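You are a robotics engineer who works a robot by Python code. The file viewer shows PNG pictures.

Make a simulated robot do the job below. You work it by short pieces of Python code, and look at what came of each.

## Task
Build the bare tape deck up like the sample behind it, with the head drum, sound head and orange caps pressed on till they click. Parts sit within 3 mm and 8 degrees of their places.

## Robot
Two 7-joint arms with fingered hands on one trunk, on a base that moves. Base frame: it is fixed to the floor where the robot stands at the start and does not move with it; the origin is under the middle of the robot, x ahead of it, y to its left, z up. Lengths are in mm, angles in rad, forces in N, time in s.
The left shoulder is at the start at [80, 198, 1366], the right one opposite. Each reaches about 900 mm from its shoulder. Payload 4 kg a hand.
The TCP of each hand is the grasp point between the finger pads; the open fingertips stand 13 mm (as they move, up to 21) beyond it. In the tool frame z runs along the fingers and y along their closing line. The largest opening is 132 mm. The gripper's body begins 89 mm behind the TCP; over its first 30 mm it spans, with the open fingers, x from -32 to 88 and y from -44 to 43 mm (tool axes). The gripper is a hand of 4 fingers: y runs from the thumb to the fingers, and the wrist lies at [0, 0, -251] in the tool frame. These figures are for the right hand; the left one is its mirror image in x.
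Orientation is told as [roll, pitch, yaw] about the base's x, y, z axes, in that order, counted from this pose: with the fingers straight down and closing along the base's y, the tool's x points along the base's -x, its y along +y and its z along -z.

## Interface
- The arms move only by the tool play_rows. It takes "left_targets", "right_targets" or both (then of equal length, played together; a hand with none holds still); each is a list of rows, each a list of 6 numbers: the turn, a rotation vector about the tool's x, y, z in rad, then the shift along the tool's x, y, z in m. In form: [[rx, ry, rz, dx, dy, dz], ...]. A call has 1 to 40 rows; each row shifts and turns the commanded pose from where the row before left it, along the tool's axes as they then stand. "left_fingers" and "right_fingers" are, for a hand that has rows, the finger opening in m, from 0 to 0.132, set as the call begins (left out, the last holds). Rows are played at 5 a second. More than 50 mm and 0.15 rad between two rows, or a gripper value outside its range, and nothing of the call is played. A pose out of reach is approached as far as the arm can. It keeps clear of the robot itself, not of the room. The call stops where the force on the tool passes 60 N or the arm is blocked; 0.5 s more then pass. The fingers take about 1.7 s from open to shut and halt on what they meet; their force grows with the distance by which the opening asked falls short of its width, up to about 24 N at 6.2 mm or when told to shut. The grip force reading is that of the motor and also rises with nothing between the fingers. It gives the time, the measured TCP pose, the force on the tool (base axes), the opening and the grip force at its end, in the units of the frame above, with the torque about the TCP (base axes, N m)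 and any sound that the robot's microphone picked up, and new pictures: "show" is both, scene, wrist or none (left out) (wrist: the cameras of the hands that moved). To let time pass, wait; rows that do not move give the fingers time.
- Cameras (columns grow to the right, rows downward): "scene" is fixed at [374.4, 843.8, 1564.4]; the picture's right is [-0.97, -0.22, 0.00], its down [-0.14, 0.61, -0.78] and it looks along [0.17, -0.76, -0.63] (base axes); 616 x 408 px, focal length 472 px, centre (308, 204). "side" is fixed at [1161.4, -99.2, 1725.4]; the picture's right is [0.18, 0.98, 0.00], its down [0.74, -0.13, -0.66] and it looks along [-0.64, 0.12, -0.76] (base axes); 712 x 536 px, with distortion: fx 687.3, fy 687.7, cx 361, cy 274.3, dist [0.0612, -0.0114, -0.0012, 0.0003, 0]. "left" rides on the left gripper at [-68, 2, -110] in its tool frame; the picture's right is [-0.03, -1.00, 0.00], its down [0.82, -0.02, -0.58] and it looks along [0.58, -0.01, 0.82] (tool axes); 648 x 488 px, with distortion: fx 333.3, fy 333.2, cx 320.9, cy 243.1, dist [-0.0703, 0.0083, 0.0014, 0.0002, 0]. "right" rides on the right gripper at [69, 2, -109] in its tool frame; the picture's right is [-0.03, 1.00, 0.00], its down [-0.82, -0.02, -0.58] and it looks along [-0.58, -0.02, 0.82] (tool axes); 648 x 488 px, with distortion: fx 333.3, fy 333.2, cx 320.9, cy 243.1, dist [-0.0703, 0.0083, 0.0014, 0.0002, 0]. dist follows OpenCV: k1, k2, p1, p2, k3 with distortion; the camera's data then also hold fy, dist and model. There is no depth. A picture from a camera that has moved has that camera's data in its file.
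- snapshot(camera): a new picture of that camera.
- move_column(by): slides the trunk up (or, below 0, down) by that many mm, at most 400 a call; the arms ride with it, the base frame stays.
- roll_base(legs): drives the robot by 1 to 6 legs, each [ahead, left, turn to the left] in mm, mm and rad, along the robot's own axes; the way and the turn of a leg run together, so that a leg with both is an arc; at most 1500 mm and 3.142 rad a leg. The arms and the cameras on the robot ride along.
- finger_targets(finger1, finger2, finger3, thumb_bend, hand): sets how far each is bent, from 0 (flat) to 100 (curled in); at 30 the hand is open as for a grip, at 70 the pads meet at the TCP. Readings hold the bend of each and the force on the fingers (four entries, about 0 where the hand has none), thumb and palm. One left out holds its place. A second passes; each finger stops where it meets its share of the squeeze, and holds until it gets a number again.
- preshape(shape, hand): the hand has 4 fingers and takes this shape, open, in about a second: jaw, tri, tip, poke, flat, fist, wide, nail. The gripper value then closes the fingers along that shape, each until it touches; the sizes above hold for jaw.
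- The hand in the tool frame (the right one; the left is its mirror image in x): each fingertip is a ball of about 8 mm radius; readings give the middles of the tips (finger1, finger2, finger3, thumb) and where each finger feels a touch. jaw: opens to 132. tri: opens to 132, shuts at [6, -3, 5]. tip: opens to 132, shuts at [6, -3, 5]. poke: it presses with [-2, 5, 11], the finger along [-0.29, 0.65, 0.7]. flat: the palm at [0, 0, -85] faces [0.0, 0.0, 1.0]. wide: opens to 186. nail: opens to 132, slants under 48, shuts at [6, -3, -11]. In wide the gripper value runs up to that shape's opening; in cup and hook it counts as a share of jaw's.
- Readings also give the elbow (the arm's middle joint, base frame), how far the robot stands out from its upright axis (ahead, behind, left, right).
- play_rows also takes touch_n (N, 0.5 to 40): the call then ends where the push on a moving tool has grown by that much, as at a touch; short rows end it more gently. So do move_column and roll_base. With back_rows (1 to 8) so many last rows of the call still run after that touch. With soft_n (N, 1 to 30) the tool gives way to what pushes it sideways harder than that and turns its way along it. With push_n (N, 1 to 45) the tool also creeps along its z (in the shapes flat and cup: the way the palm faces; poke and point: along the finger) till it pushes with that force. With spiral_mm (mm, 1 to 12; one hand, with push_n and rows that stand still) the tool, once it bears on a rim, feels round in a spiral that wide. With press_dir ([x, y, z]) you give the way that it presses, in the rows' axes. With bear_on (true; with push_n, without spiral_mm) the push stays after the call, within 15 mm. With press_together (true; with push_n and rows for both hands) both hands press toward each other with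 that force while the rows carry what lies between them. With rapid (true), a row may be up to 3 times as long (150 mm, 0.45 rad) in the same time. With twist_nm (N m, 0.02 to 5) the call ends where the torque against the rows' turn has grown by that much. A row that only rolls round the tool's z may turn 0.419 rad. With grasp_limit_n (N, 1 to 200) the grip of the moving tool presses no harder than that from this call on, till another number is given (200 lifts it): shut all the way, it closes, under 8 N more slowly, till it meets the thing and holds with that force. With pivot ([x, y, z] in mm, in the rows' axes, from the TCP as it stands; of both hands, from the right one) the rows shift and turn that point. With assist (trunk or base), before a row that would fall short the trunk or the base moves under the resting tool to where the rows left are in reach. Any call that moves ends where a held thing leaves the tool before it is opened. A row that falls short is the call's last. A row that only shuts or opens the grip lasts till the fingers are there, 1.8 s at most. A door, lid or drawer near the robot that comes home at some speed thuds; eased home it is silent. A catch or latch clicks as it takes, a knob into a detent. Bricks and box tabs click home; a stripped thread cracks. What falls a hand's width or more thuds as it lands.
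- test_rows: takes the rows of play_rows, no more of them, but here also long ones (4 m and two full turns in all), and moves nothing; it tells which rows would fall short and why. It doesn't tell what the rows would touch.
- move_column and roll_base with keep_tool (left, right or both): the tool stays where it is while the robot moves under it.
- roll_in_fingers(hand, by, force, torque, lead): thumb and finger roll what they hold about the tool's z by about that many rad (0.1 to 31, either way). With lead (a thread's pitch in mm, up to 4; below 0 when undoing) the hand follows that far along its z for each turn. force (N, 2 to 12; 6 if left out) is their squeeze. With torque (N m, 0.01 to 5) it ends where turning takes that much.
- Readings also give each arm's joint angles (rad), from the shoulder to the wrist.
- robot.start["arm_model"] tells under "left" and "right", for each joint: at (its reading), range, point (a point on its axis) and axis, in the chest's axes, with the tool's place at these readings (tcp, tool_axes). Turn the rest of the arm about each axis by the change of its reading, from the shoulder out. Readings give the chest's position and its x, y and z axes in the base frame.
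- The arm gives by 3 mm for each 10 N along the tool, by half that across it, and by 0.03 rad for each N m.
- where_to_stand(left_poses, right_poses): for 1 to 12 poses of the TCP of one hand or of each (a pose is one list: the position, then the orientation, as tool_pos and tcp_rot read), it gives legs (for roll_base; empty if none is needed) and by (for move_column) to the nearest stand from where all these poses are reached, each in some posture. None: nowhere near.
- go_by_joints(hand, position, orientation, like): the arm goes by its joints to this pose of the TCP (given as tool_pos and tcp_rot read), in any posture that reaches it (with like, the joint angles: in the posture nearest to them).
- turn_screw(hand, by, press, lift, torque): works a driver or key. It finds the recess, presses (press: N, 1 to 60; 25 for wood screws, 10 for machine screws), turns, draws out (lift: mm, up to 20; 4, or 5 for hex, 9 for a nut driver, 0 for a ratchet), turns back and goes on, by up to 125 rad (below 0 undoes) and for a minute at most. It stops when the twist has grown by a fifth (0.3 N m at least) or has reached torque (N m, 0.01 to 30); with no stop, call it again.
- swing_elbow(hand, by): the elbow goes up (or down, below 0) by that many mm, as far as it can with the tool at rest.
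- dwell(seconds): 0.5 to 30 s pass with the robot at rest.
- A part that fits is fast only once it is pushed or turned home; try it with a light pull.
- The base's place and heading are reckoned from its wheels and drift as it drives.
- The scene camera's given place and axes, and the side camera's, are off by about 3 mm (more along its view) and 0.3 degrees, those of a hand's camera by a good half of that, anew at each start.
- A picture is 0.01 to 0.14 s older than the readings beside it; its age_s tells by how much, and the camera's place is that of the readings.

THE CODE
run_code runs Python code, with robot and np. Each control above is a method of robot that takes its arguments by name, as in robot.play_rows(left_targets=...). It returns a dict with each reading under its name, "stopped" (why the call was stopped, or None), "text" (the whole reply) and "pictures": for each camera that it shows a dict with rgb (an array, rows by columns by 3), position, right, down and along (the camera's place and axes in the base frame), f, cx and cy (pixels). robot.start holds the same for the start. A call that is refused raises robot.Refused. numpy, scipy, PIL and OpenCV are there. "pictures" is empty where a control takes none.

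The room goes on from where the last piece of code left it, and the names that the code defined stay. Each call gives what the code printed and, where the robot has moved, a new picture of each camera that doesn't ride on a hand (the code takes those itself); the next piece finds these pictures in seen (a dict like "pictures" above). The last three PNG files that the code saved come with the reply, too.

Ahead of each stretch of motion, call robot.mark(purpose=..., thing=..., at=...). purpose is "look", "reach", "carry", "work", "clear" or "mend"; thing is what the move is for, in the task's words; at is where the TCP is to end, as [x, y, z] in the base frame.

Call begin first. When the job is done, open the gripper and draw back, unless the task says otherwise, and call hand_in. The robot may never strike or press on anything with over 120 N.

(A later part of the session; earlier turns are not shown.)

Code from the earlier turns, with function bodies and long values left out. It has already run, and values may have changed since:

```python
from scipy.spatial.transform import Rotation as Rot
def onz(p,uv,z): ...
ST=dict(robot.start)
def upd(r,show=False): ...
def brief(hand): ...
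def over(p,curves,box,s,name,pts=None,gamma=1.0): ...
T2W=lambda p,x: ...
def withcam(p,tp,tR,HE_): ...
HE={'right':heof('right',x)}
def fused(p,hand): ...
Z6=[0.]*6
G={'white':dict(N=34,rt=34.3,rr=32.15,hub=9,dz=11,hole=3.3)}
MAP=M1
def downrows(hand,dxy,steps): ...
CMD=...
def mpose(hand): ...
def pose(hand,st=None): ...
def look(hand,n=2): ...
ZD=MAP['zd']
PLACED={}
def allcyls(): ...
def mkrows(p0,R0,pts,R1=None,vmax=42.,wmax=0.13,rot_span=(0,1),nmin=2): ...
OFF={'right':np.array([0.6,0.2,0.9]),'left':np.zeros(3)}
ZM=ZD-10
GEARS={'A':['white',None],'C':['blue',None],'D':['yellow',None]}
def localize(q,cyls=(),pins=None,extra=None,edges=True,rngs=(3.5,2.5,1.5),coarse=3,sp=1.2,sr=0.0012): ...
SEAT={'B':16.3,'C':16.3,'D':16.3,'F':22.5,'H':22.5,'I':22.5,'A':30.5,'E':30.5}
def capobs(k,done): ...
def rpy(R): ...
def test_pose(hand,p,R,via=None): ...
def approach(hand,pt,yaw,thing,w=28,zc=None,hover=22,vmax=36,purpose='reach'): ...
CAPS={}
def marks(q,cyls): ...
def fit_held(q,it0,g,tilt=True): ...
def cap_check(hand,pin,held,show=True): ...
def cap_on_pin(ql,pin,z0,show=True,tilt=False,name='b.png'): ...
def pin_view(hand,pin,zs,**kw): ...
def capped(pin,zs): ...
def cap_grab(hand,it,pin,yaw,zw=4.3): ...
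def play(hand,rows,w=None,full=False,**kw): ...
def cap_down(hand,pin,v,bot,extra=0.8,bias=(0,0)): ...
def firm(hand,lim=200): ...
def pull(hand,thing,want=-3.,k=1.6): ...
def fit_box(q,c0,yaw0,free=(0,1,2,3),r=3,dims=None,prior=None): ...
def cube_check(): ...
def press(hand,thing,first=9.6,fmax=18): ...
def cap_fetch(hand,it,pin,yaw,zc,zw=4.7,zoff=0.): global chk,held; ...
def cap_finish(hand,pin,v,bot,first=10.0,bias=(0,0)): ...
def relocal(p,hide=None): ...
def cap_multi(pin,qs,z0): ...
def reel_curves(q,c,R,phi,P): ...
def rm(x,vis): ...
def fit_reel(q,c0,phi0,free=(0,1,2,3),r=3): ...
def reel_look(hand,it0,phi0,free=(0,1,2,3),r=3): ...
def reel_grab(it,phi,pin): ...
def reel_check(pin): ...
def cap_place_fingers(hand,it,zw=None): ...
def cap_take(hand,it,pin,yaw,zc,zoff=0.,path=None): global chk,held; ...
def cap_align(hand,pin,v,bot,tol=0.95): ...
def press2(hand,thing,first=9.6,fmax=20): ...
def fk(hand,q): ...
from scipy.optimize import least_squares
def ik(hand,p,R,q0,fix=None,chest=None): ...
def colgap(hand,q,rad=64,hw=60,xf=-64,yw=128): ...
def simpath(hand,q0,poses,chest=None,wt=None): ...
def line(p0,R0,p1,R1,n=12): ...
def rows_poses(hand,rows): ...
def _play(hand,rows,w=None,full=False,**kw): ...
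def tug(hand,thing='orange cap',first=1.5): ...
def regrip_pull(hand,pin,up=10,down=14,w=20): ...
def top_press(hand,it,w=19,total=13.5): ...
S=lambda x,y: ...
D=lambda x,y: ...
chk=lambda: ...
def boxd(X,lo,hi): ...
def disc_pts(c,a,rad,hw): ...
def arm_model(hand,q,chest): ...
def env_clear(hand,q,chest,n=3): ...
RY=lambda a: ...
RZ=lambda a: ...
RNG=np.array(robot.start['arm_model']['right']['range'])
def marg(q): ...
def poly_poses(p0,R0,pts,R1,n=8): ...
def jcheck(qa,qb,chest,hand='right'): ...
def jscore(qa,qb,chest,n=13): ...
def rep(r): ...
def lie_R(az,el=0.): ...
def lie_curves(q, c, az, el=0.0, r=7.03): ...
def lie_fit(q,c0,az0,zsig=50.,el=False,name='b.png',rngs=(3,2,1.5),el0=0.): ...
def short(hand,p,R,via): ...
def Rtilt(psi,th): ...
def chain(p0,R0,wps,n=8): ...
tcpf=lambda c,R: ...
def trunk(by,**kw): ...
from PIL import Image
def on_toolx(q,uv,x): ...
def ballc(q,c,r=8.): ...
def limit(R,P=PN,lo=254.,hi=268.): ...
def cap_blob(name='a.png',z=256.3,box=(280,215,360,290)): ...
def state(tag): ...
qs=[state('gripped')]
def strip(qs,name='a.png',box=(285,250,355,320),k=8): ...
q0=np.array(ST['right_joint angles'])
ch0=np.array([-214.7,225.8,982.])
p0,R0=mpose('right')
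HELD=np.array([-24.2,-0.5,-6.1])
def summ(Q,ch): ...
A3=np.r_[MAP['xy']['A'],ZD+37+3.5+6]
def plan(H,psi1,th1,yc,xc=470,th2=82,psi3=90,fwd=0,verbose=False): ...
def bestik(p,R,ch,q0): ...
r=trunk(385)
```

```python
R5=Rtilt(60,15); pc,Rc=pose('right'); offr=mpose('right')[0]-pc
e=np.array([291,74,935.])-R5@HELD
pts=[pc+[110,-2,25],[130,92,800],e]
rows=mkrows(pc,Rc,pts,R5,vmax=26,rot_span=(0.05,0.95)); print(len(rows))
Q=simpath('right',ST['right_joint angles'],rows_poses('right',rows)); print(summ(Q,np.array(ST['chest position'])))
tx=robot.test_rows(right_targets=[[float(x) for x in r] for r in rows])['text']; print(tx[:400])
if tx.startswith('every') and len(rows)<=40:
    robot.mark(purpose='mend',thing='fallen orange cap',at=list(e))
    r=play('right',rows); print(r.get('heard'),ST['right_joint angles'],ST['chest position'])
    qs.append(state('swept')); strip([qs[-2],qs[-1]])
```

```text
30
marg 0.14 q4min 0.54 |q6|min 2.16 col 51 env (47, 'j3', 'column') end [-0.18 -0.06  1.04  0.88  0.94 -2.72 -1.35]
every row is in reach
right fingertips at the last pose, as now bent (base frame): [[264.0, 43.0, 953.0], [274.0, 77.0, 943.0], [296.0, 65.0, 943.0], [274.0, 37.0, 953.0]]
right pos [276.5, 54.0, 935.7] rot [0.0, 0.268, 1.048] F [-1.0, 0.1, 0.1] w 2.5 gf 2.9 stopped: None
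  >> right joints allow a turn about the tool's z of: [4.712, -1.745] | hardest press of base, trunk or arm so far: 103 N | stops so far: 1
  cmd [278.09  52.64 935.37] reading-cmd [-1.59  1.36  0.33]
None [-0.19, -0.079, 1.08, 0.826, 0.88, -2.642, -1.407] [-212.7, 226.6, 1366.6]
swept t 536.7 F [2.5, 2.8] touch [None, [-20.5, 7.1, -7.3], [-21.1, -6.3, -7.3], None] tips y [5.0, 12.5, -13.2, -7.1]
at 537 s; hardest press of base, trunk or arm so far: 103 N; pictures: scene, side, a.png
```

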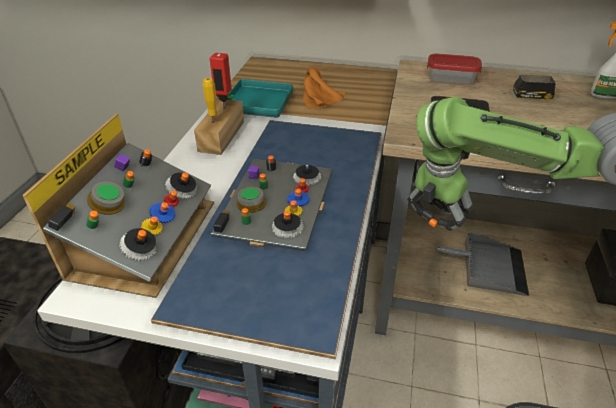

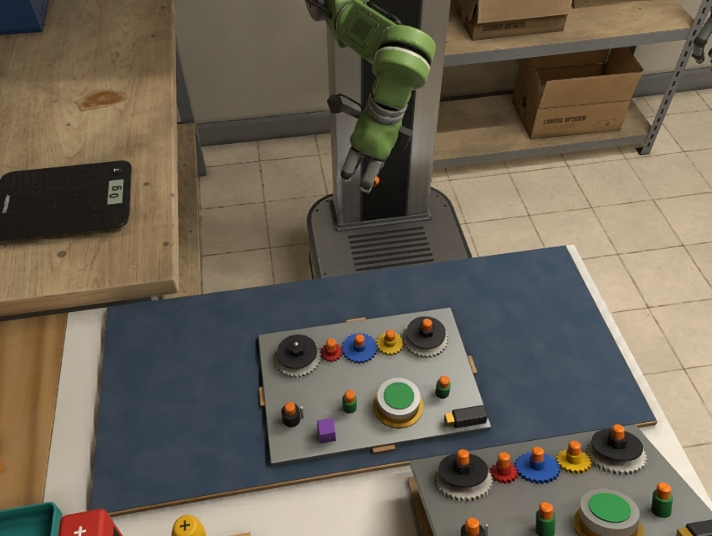

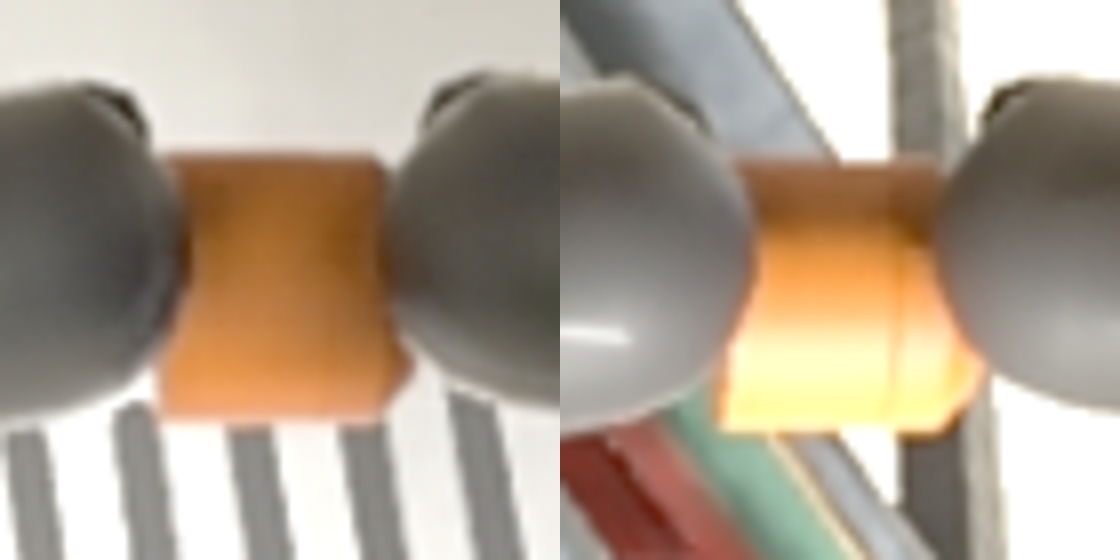

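```python
pm=mpose('right')[0]
robot.mark(purpose='mend',thing='fallen orange cap',at=list(pm+[184,0,0]))
r=upd(robot.roll_base(legs=[[184.,0.,0.]],touch_n=30)); brief('right'); print(r.get('heard'),ST['chest position'],[l for l in r['text'].split('\n') if l.startswith('robot x')])
CMD['right']=[mpose('right')[0],mpose('right')[1]]; CMD['left']=list(mpose('left'))
qs.append(state('driven')); strip([qs[-2],qs[-1]])
```

```text
right pos [458.7, 51.4, 936.4] rot [0.0, 0.268, 1.048] F [-0.3, -0.7, -1.1] w 2.5 gf 2.7 stopped: None
None [-30.1, 224.7, 1364.7] ['robot x, y, heading: [-31.9, 224.7, -0.009]']
driven t 540.8 F [2.4, 2.7] touch [None, [-20.9, 6.9, -7.1], [-21.0, -6.6, -6.7], None] tips y [5.0, 12.5, -13.2, -7.1]
at 541 s; hardest press of base, trunk or arm so far: 103 N; pictures: scene, side, a.png
```

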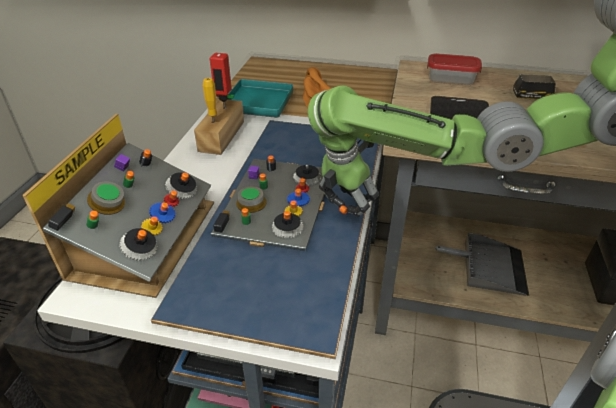

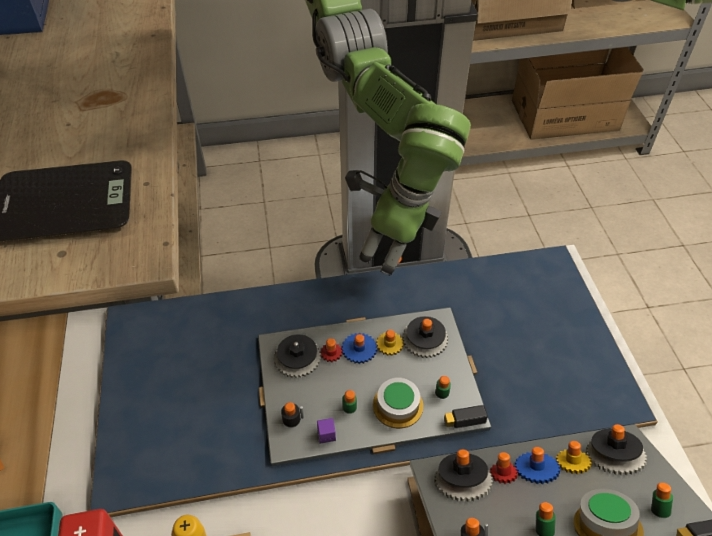

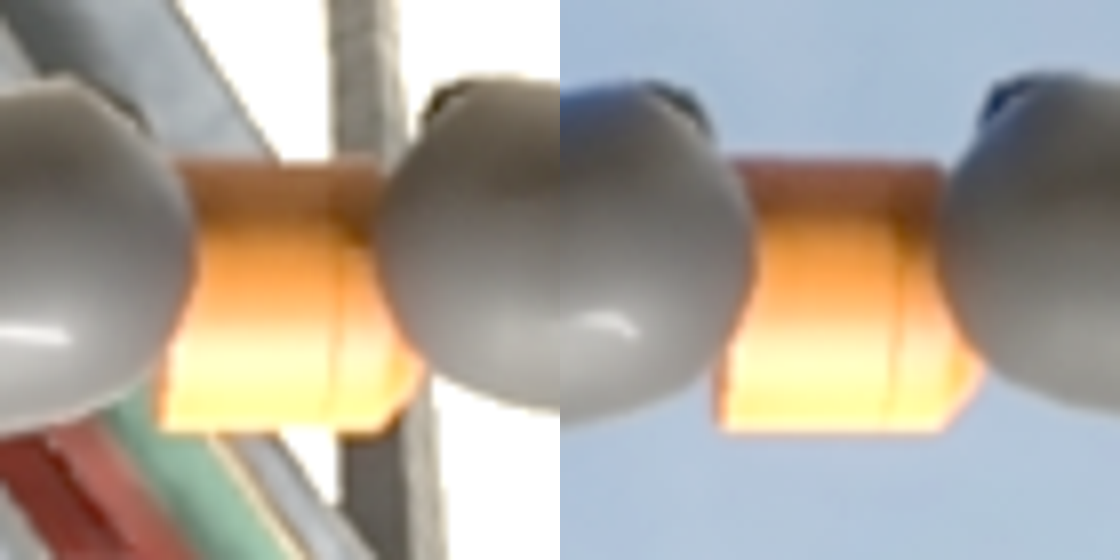

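```python
qa=fused(look('right',4),'right'); cy=allcyls()
over(qa,marks(qa,cy) if isinstance(marks(qa,cy),list) and len(marks(qa,cy)) and isinstance(marks(qa,cy)[0],np.ndarray) else [],(0,0,648,488),2,'a.png')
```

```text
at 541 s; hardest press of base, trunk or arm so far: 103 N; pictures: a.png
```

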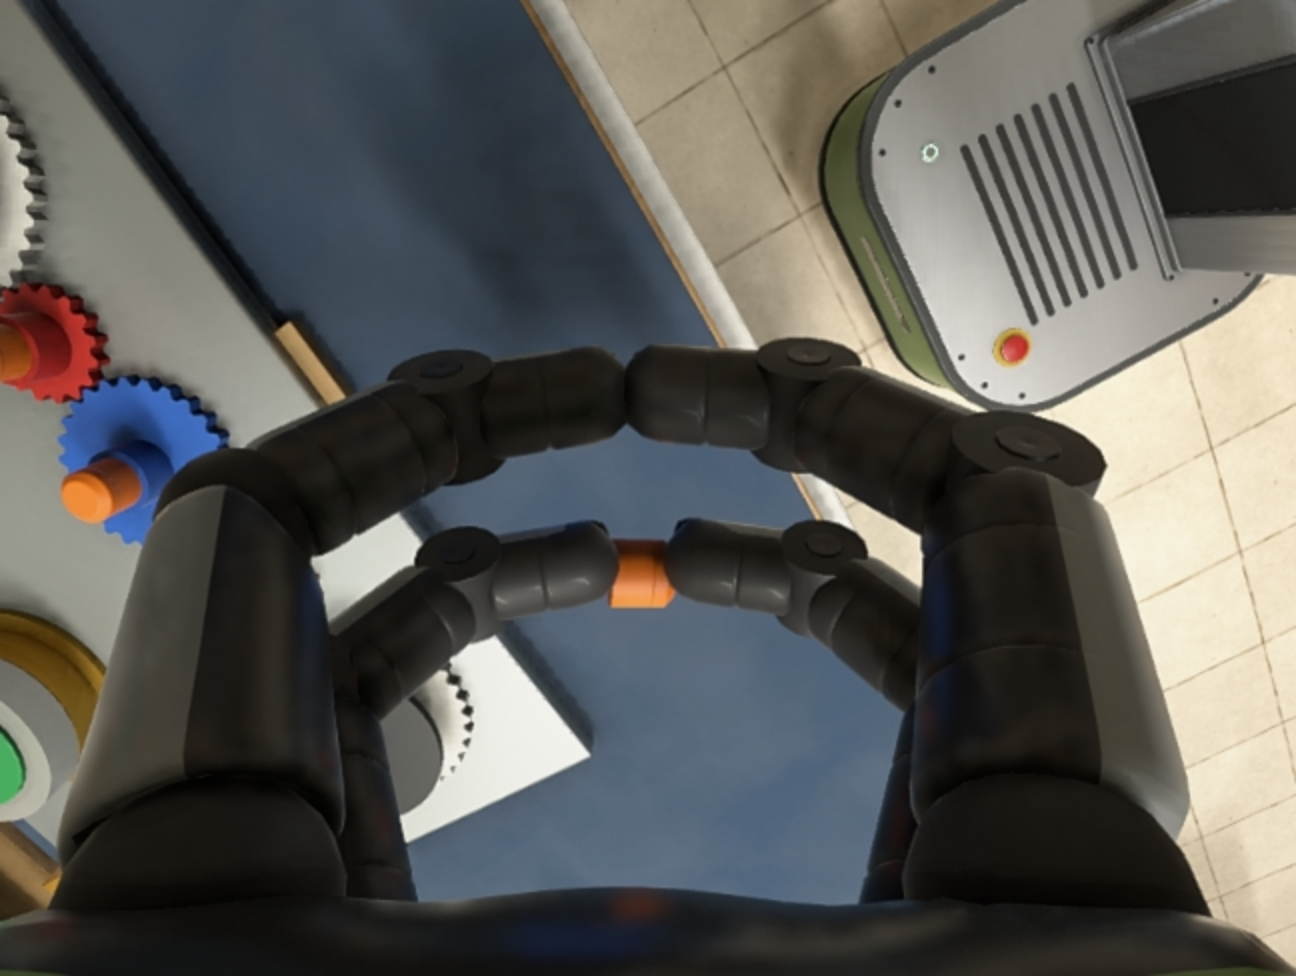

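```python
import types
mine={'PN','e','A3','R4','R5','off','tips','q0','ch0','limit','state','strip','plan','summ','HELD','qs','pts','rows','cy','d','Q','H','c','p0','R0','pm','Rm','R','p','t','th','out','uv','c_','c2','q','ql','im','it','want','r','s','ch','R1','R2','q1','q2','q3','o','pc','Rc','tx','k','v','f','x','ballc','bestik','w_','e1','e2','e3','psi','poses','qa','zb'}
import dis
def gl(co):
    s={i.argval for i in dis.get_instructions(co) if i.opname=='LOAD_GLOBAL'}
    for c__ in co.co_consts:
        if isinstance(c__,types.CodeType): s|=gl(c__)
    return s
for k_,v_ in list(globals().items()):
    if isinstance(v_,types.FunctionType) and v_.__globals__ is globals():
        u_=gl(v_.__code__)&mine
        if u_: print(k_,u_)
PNAIL=np.array([-18.,0,-11.2]); PN=list(MAP['xy'].keys()); print(PN)
ql=localize(qa,cy,extra=lambda q:marks(q,cy),coarse=5,sp=2.5); print(ql['tp'],ql['tp']-mpose('right')[0]); over(ql,ql['cs'],(0,0,648,488),2,'a.png',pts=ql['pts'])
print('cap',T2W(ql,HELD+[-0.8,0,0.6]))
```

```text
mg {'q'}
deck_curves {'PN'}
packM {'PN'}
unpackM {'PN'}
bundle {'PN'}
localize {'PN'}
obstacles {'PN'}
cost {'qs'}
gear_marks {'PN'}
_localize {'PN'}
dmodel {'ql', 's'}
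rm {'ql', 's'}
limit {'off', 'c_'}
cap_blob {'ballc'}
plan {'p0', 'HELD', 'R0', 'A3', 'q0', 'ch0'}
['A', 'B', 'C', 'D', 'E', 'F', 'G', 'H', 'I', 'J', 'cap']
loc [-1.35  5.88 -0.69] [1.44 0.92 0.22] (267, 0.1971153293079804) {'A': [-0.12, 0.07, 0.53], 'B': [0.2, 0.09, -0.47], 'Bc': [0.0, -0.0, -0.0], 'C': [0.24, -0.07, 0.37], 'Cc': [0.1, 0.06, 0.0], 'E': [0.01, 0.01, -0.69]}
[457.66  58.09 935.93] [-1.04  6.69 -0.47]
cap [470.88  79.97 934.64]
at 541 s; hardest press of base, trunk or arm so far: 103 N; pictures: a.png
```

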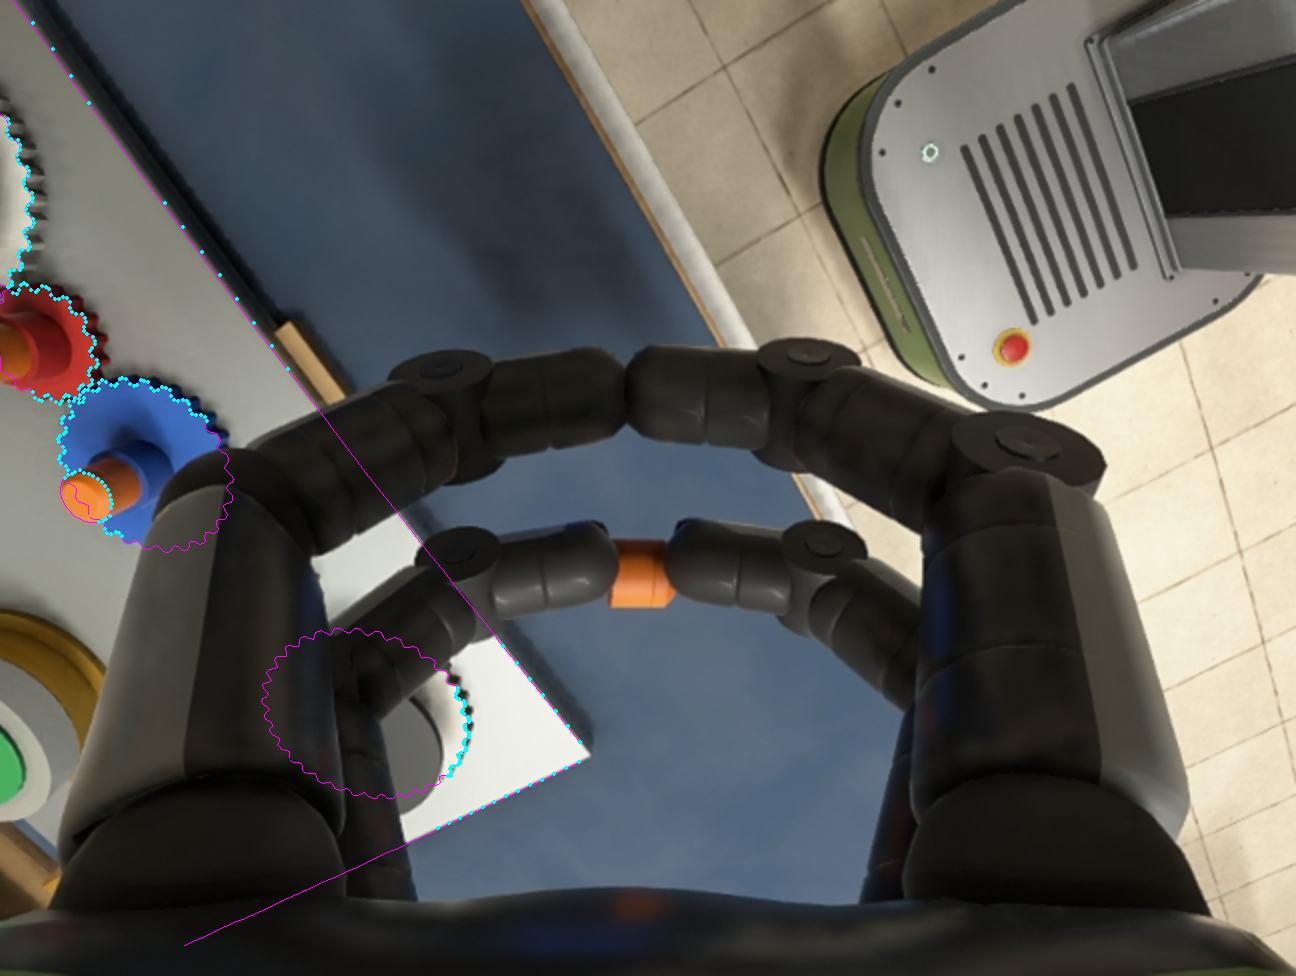

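```python
PN=list('ABCDEFGHIJ'); OFF['right']=np.array([-1.0,6.7,-0.5])
robot.mark(purpose='mend',thing='fallen orange cap',at=list(mpose('right')[0]+[0,0,-56.5]))
r=trunk(-56.5,touch_n=3); print(r.get('heard'),ST['chest position'])
qs.append(state('down')); strip([qs[-2],qs[-1]],'b.png')
qa=fused(look('right',4),'right'); qa=withcam(qa,qa['tp']+OFF['right'],qa['tR'],HE['right'])
ql=localize(qa,cy,extra=lambda q:marks(q,cy),coarse=3,sp=2); print(ql['tp'],ql['tp']-mpose('right')[0]); over(ql,ql['cs'],(0,0,648,488),2,'a.png',pts=ql['pts'])
print('cap',T2W(ql,HELD+[-0.8,0,0.6]))
```

```text
right pos [458.4, 50.8, 880.0] rot [0.003, 0.27, 1.047] F [0.4, -0.4, -0.3] w 2.5 gf 3.2 stopped: None
  trunk moved -54.0 [] [0.0, 2.4, 2.7, 0.0, 0.1, 0.0]
None [-30.8, 224.7, 1310.7]
down t 544.9 F [2.4, 2.7] touch [None, [-20.7, 7.3, -7.0], [-21.6, -5.7, -6.9], None] tips y [5.0, 12.5, -13.2, -7.1]
loc [ 1.15 -0.12 -2.17] [ 0.21  0.12 -0.01] (96, 0.18013635320860383) {'C': [0.15, 0.15, -0.34], 'D': [0.02, -0.15, 0.26]}
[458.71  57.93 877.89] [ 0.31  7.13 -2.11]
cap [471.95  79.8  876.55]
at 545 s; hardest press of base, trunk or arm so far: 103 N; pictures: scene, side, b.png, a.png
```

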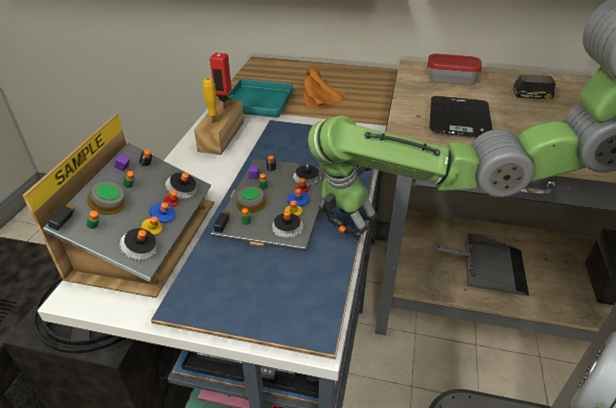

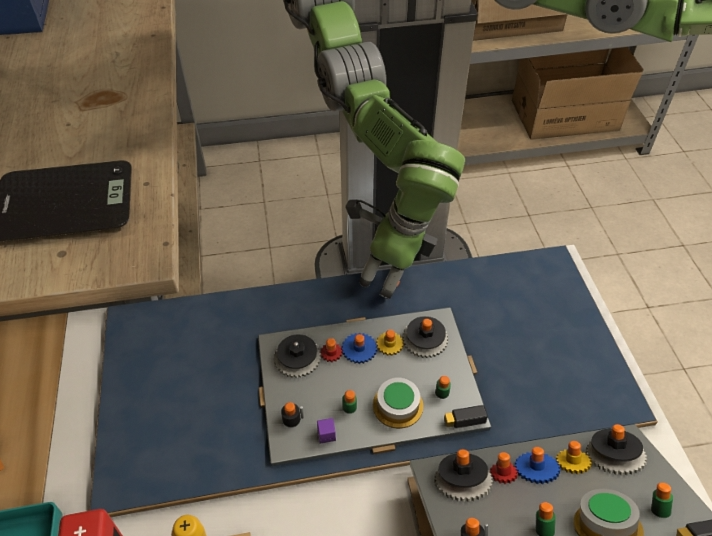

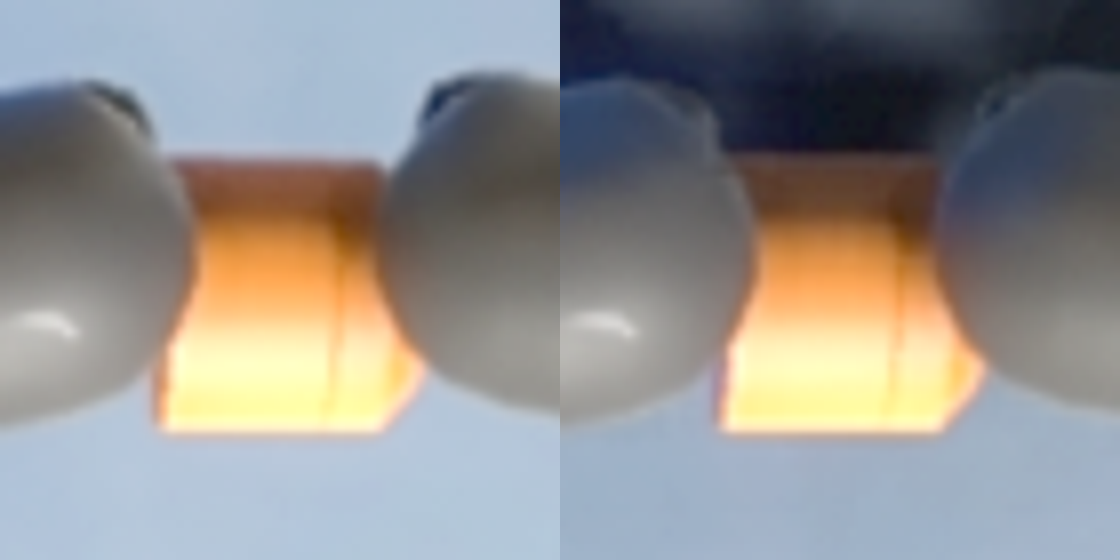

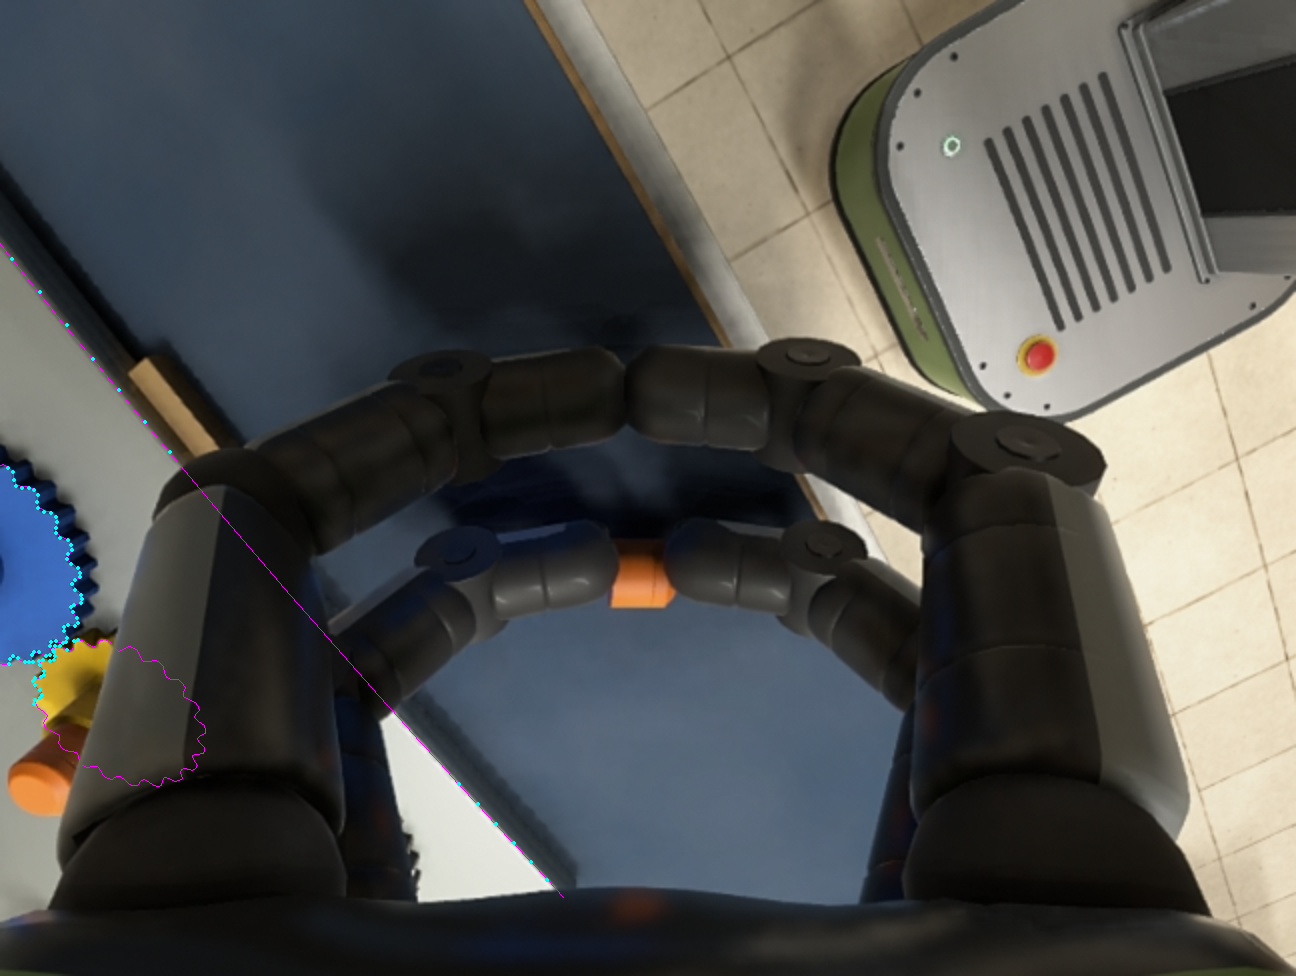

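```python
robot.mark(purpose='mend',thing='fallen orange cap',at=list(mpose('right')[0]+[0,0,-1.2]))
r=play('right',downrows('right',[0,0],[0.6,0.6])+[Z6]*2); print(r.get('right_mean force'),r.get('right_touch'),ST['right_finger forces'],r.get('heard'))
qs.append(state('rest'))
r=play('right',[Z6]*2,w=24); print(r.get('heard'),ST['right_finger forces'])
qs.append(look('right',4)); strip(qs[-3:],'b.png')
Image.fromarray(qs[-1]['rgb']).resize((1296,976),Image.BICUBIC).save('a.png')
```

```text
right pos [456.7, 52.6, 879.0] rot [0.003, 0.268, 1.047] F [-0.5, 0.0, 1.2] w 2.5 gf 3.4 stopped: None
  >> right joints allow a turn about the tool's z of: [4.712, -1.745] | hardest press of base, trunk or arm so far: 103 N | stops so far: 1
  cmd [458.7  51.4 878.7] reading-cmd [-2.   1.2  0.3]
[0.07, -0.44, 1.26] [None, [-21.0, 7.3, -8.1], [-20.8, -6.1, -7.9], None] [0.1, 2.6, 2.9, 0.0, 0.0, 0.0] None
rest t 545.8 F [2.6, 2.9] touch [None, [-21.0, 7.3, -8.1], [-20.8, -6.1, -7.9], None] tips y [5.0, 11.7, -13.2, -7.1]
right pos [456.7, 52.5, 878.7] rot [0.003, 0.268, 1.047] F [-0.4, 0.1, -0.7] w 24.0 gf 0.0 stopped: None
  >> right joints allow a turn about the tool's z of: [4.712, -1.745] | hardest press of base, trunk or arm so far: 103 N | stops so far: 1
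  cmd [458.7  51.4 878.7] reading-cmd [-2.   1.1  0. ]
None [0.0, 0.1, 0.1, 0.0, 0.1, 0.0]
at 547 s; hardest press of base, trunk or arm so far: 103 N; pictures: scene, side, b.png, a.png
```

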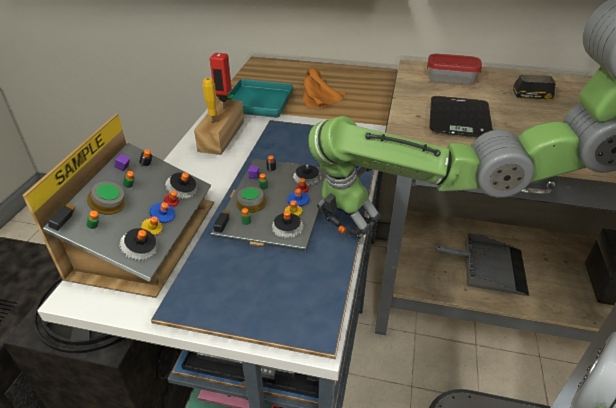

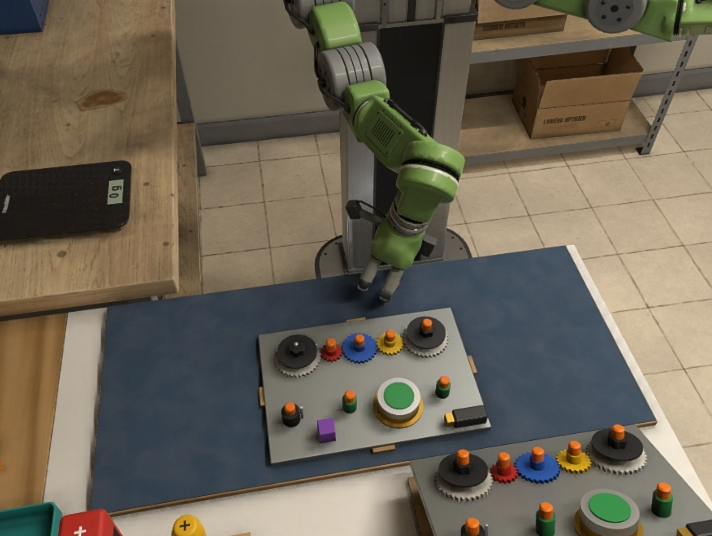

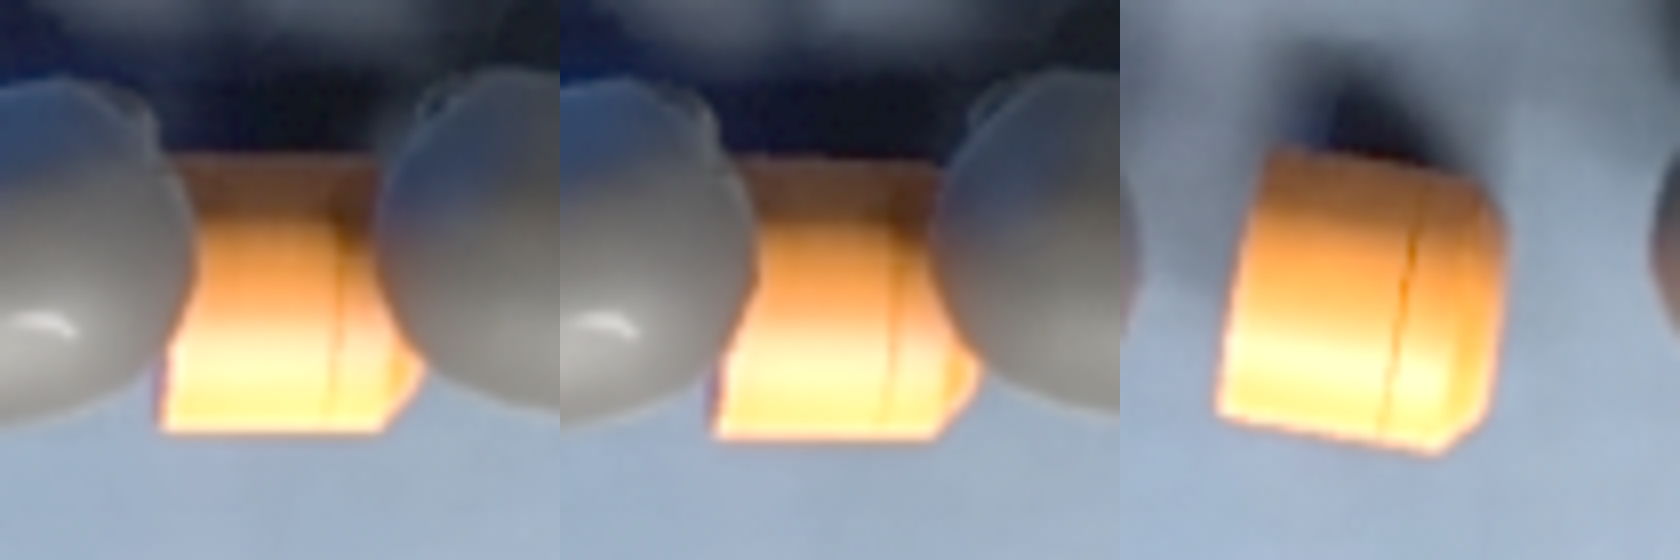

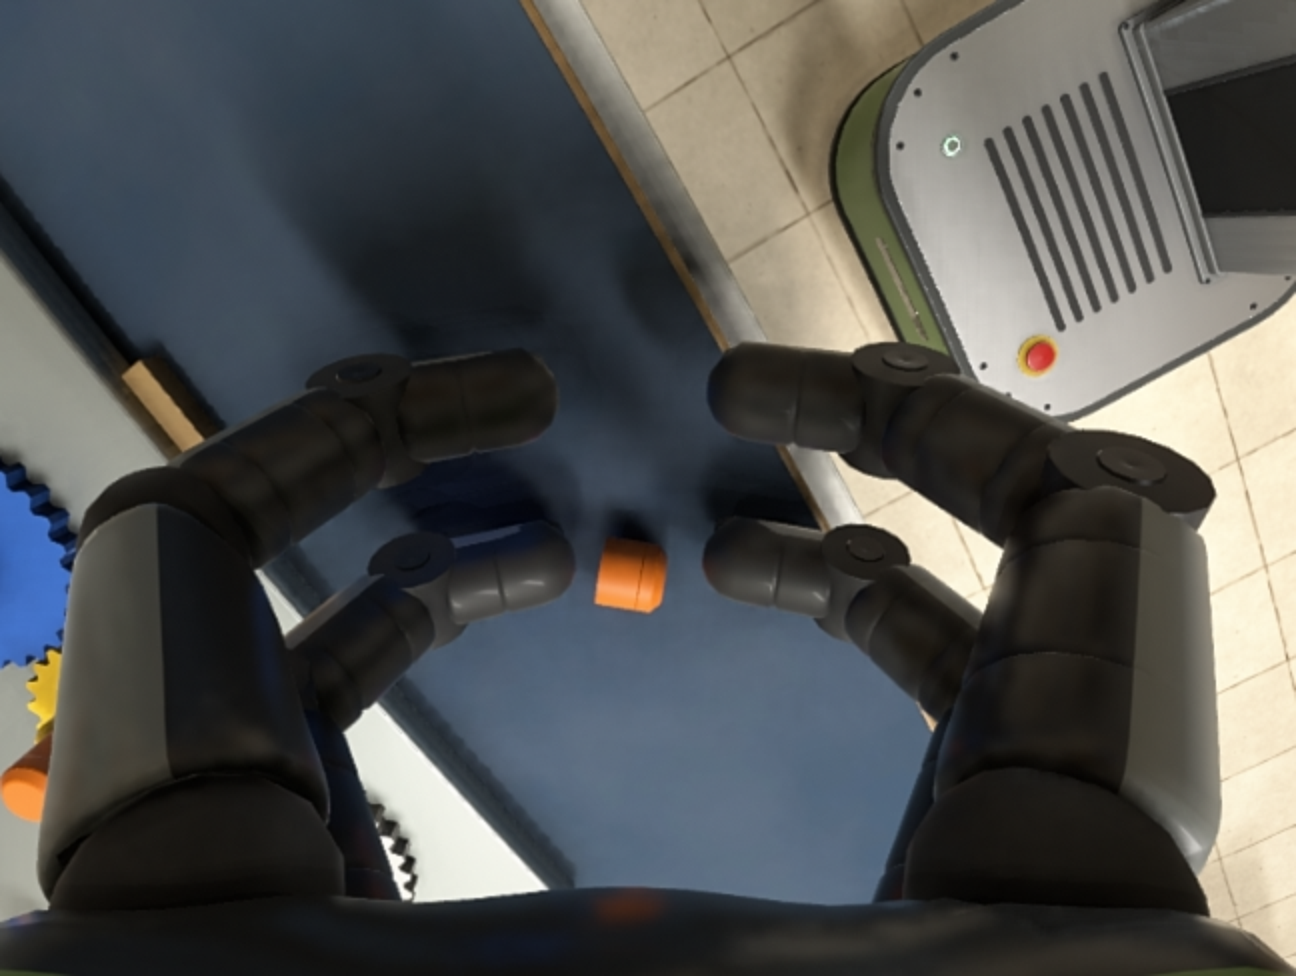

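```python
def locd(n=4,**kw):
    qa=fused(look('right',n),'right'); qa=withcam(qa,qa['tp']+OFF['right'],qa['tR'],HE['right']); return qa
qa=locd(8)
c0=onz(qa,np.array([[315.3,287.7]]),ZM+7.03)[0]; print(c0)
x=lie_fit(qa,c0,np.radians(-42),zsig=50.)
print('cap z minus mat',x[2]-ZM)
print(PLACED.keys()); print([ (k,[(np.round(c[0],1),c[1],round(c[2]-ZD,1),round(c[3]-ZD,1)) for c in v]) for k,v in PLACED.items() if np.linalg.norm(np.array(v[0][0])[:2]-MAP['xy']['A'])<60]); print(GEARS['A'], CAPS, SEAT)
```

```text
[471.31  81.18 877.56]
cap [467.14  74.98 890.17] az -40.9 el -0.1 (89, 0.24163123531236516) in tool [-15.63  -1.29 -16.28]
cap z minus mat 19.632325429676825
dict_keys(['gA', 'gC', 'gD', 'rH', 'gB', 'gE', 'brass', 'rF', 'drum', 'rI', 'cH', 'cI', 'cube', 'cB', 'kA', 'cF', 'cC', 'cD', 'kE', 'cE'])
[('gA', [(array([588.4, -91. ]), 34.3, np.float64(0.0), np.float64(5.0)), (array([588.4, -91. ]), 9, np.float64(5.0), np.float64(16.0))]), ('gB', [(array([588.3, -40.9]), 16.3, np.float64(0.0), np.float64(5.0)), (array([588.3, -40.9]), 9, np.float64(5.0), np.float64(16.0))]), ('cB', [(array([588.3, -40.9]), 7, np.float64(16.1), np.float64(27.6)), (array([588.3, -40.9]), 5, np.float64(27.6), np.float64(29.6))]), ('kA', [(array([588.4, -91. ]), 29, np.float64(16.0), np.float64(19.2)), (array([588.4, -91. ]), 11.4, np.float64(19.2), np.float64(30.2))])]
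['white', np.float64(0.03258378604899727)] {'H': 34.9, 'I': 34.0, 'B': 27.6, 'F': 34.0, 'C': 27.6, 'D': 27.6, 'E': 42.0} {'B': 18.1, 'C': 16.9, 'D': 16.9, 'F': 23.0, 'H': 24.1, 'I': 24.1, 'A': 31.0, 'E': 31.0}
at 547 s; hardest press of base, trunk or arm so far: 103 N; pictures: b.png
```

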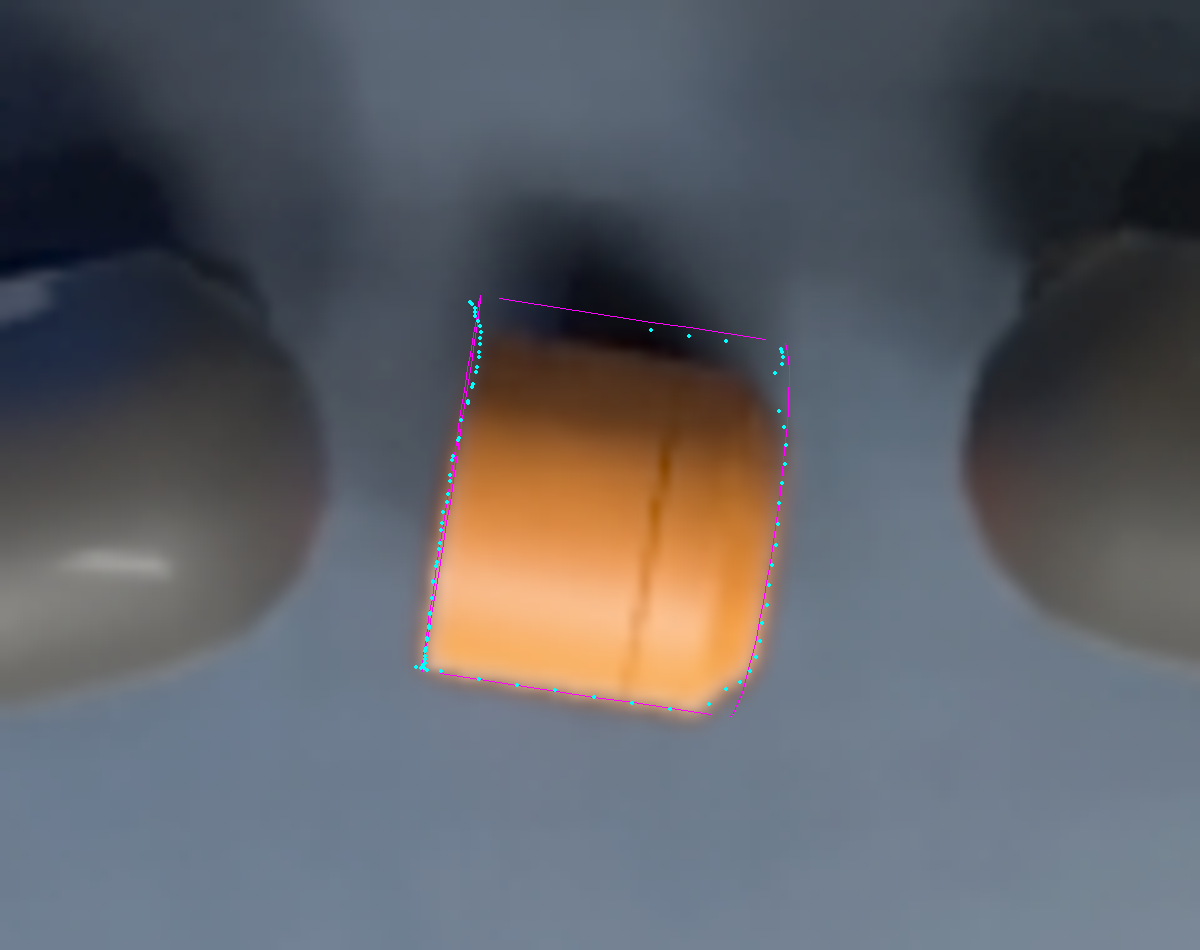

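```python
x=lie_fit(qa,c0+[0.7,-0.7,0],np.radians(-41),zsig=0.05); CL=x[:3].copy(); AZ=x[3]
psi2=180+np.degrees(AZ); R6=Rtilt(psi2,80); ax=np.array([np.cos(AZ),np.sin(AZ),0])
pc,Rc=pose('right'); offr=mpose('right')[0]-pc; 
hov=tcpf(CL-OFF['right']-ax*12+[0,0,30],R6)
pts=[pc+[0,0,18],pc+[-3,8,40],hov]
rows=mkrows(pc,Rc,pts,R6,vmax=30,rot_span=(0.15,1.0)); print(len(rows),hov)
PS=rows_poses('right',rows); Q=simpath('right',ST['right_joint angles'],PS); print(summ(Q,np.array(ST['chest position'])))
T=np.array(ST['right_fingertips']); print([ (round(min((p+R@t)[2] for t in T)-ZM),round(min(np.linalg.norm(p+R@t+OFF['right']-CL) for t in T))) for p,R in PS])
print(robot.test_rows(right_targets=[[float(x) for x in r] for r in rows])['text'][:600])
fin=tcpf(CL-OFF['right']+[0,0,1.5],R6); print(test_pose('right',fin,R6,via=[PS[len(PS)//2],(hov,R6)]))
R7=Rtilt(75,-10); print(test_pose('right',tcpf(A3-OFF['right'],R7),R7,via=[PS[len(PS)//2],(hov,R6),(fin,R6),(fin+[0,0,30],R6)]))
```

```text
cap [471.76  80.57 877.57] az -41.6 el -0.2 (95, 0.2526182252771227) in tool [-25.88  -2.51  -6.03]
22 [462.44  83.04 926.66]
marg 0.16 q4min 0.82 |q6|min 1.81 col 60 env (0, 'fing', 'deck') end [-0.77 -0.36  0.57  1.39 -0.82 -1.81 -2.62]
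[(14, 21), (15, 22), (17, 22), (20, 24), (24, 26), (26, 27), (28, 28), (30, 30), (32, 32), (33, 34), (35, 36), (37, 38), (38, 40), (39, 42), (39, 44), (40, 45), (40, 46), (40, 46), (40, 47), (40, 47), (40, 47), (40, 47), (40, 47)]
every row is in reach
right fingertips at the last pose, as now bent (base frame): [[443.0, 73.0, 947.0], [438.0, 77.0, 911.0], [465.0, 107.0, 911.0], [470.0, 103.0, 947.0]]
every row is in reach
every row is in reach
at 547 s; hardest press of base, trunk or arm so far: 103 N; pictures: scene, side, b.png
```

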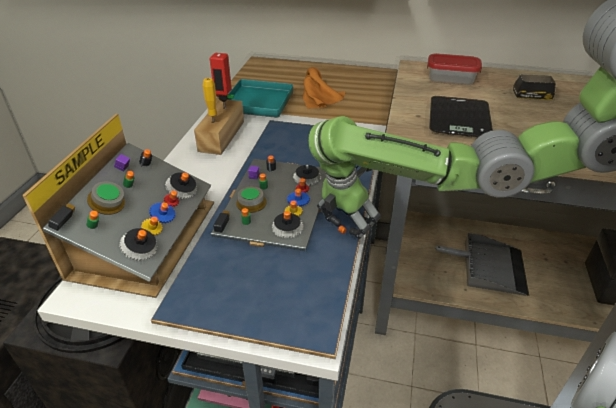

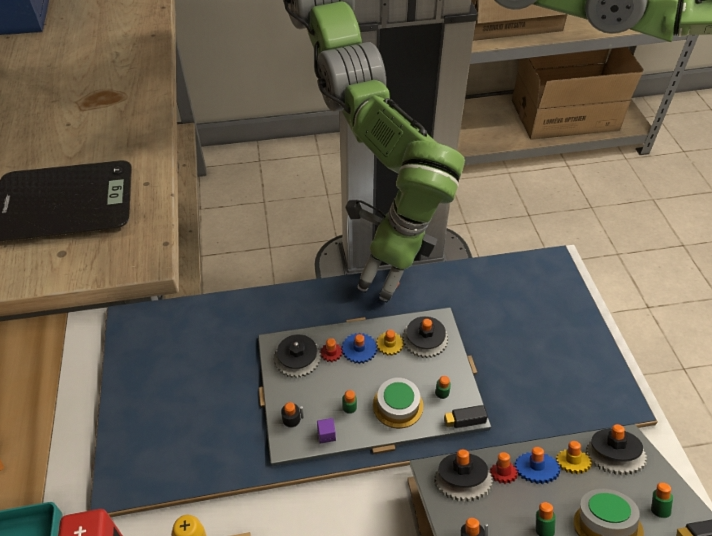

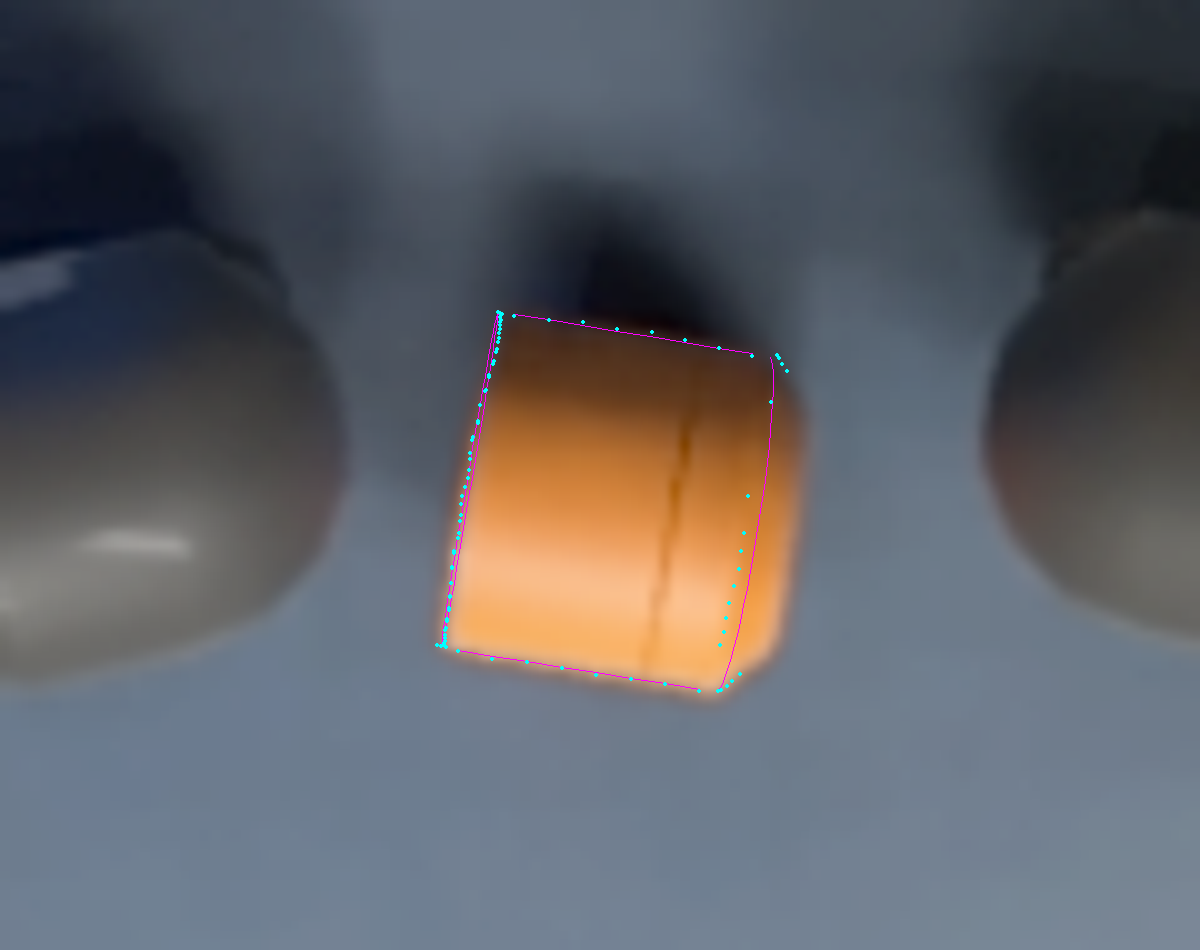

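```python
robot.mark(purpose='reach',thing='orange cap',at=list(hov))
r=play('right',rows,grasp_limit_n=200); print(ST['right_joint angles'],ST['chest position'],r.get('heard'))
r=upd(robot.preshape(shape='tip',hand='right')); brief('right'); print(ST['right_fingertips'],ST['right_finger forces'])
qa=locd(6); x=lie_fit(qa,CL,AZ,zsig=0.05)
Image.fromarray(qa['rgb']).resize((1296,976),Image.BICUBIC).save('a.png')
```

```text
right pos [460.9, 82.6, 927.3] rot [-0.008, 1.393, 2.399] F [-0.6, -0.2, 0.4] w 24.0 gf 0.2 stopped: None
  >> right joints allow a turn about the tool's z of: [5.585, -0.524] | hardest press of base, trunk or arm so far: 103 N | stops so far: 1
  cmd [462.44  83.04 926.66] reading-cmd [-1.54 -0.44  0.64]
[-0.773, -0.377, 0.623, 1.346, -0.82, -1.819, -2.601] [-31.3, 225.7, 1311.6] None
right pos [460.9, 82.6, 927.2] rot [-0.01, 1.393, 2.399] F [-0.4, -0.3, -0.2] w 123.9 gf 0.0 stopped: None
[[17.5, 69.9, 7.0], [-18.1, 70.9, 6.0], [-18.1, -70.8, 5.6], [17.6, -71.8, 6.5]] [0.0, 0.0, 0.0, 0.0, 0.0, 0.0]
cap [471.57  80.17 877.56] az -40.3 el -0.0 (86, 0.26834929328795926) in tool [-45.33   0.46  24.86]
at 553 s; hardest press of base, trunk or arm so far: 103 N; pictures: scene, side, b.png, a.png
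```

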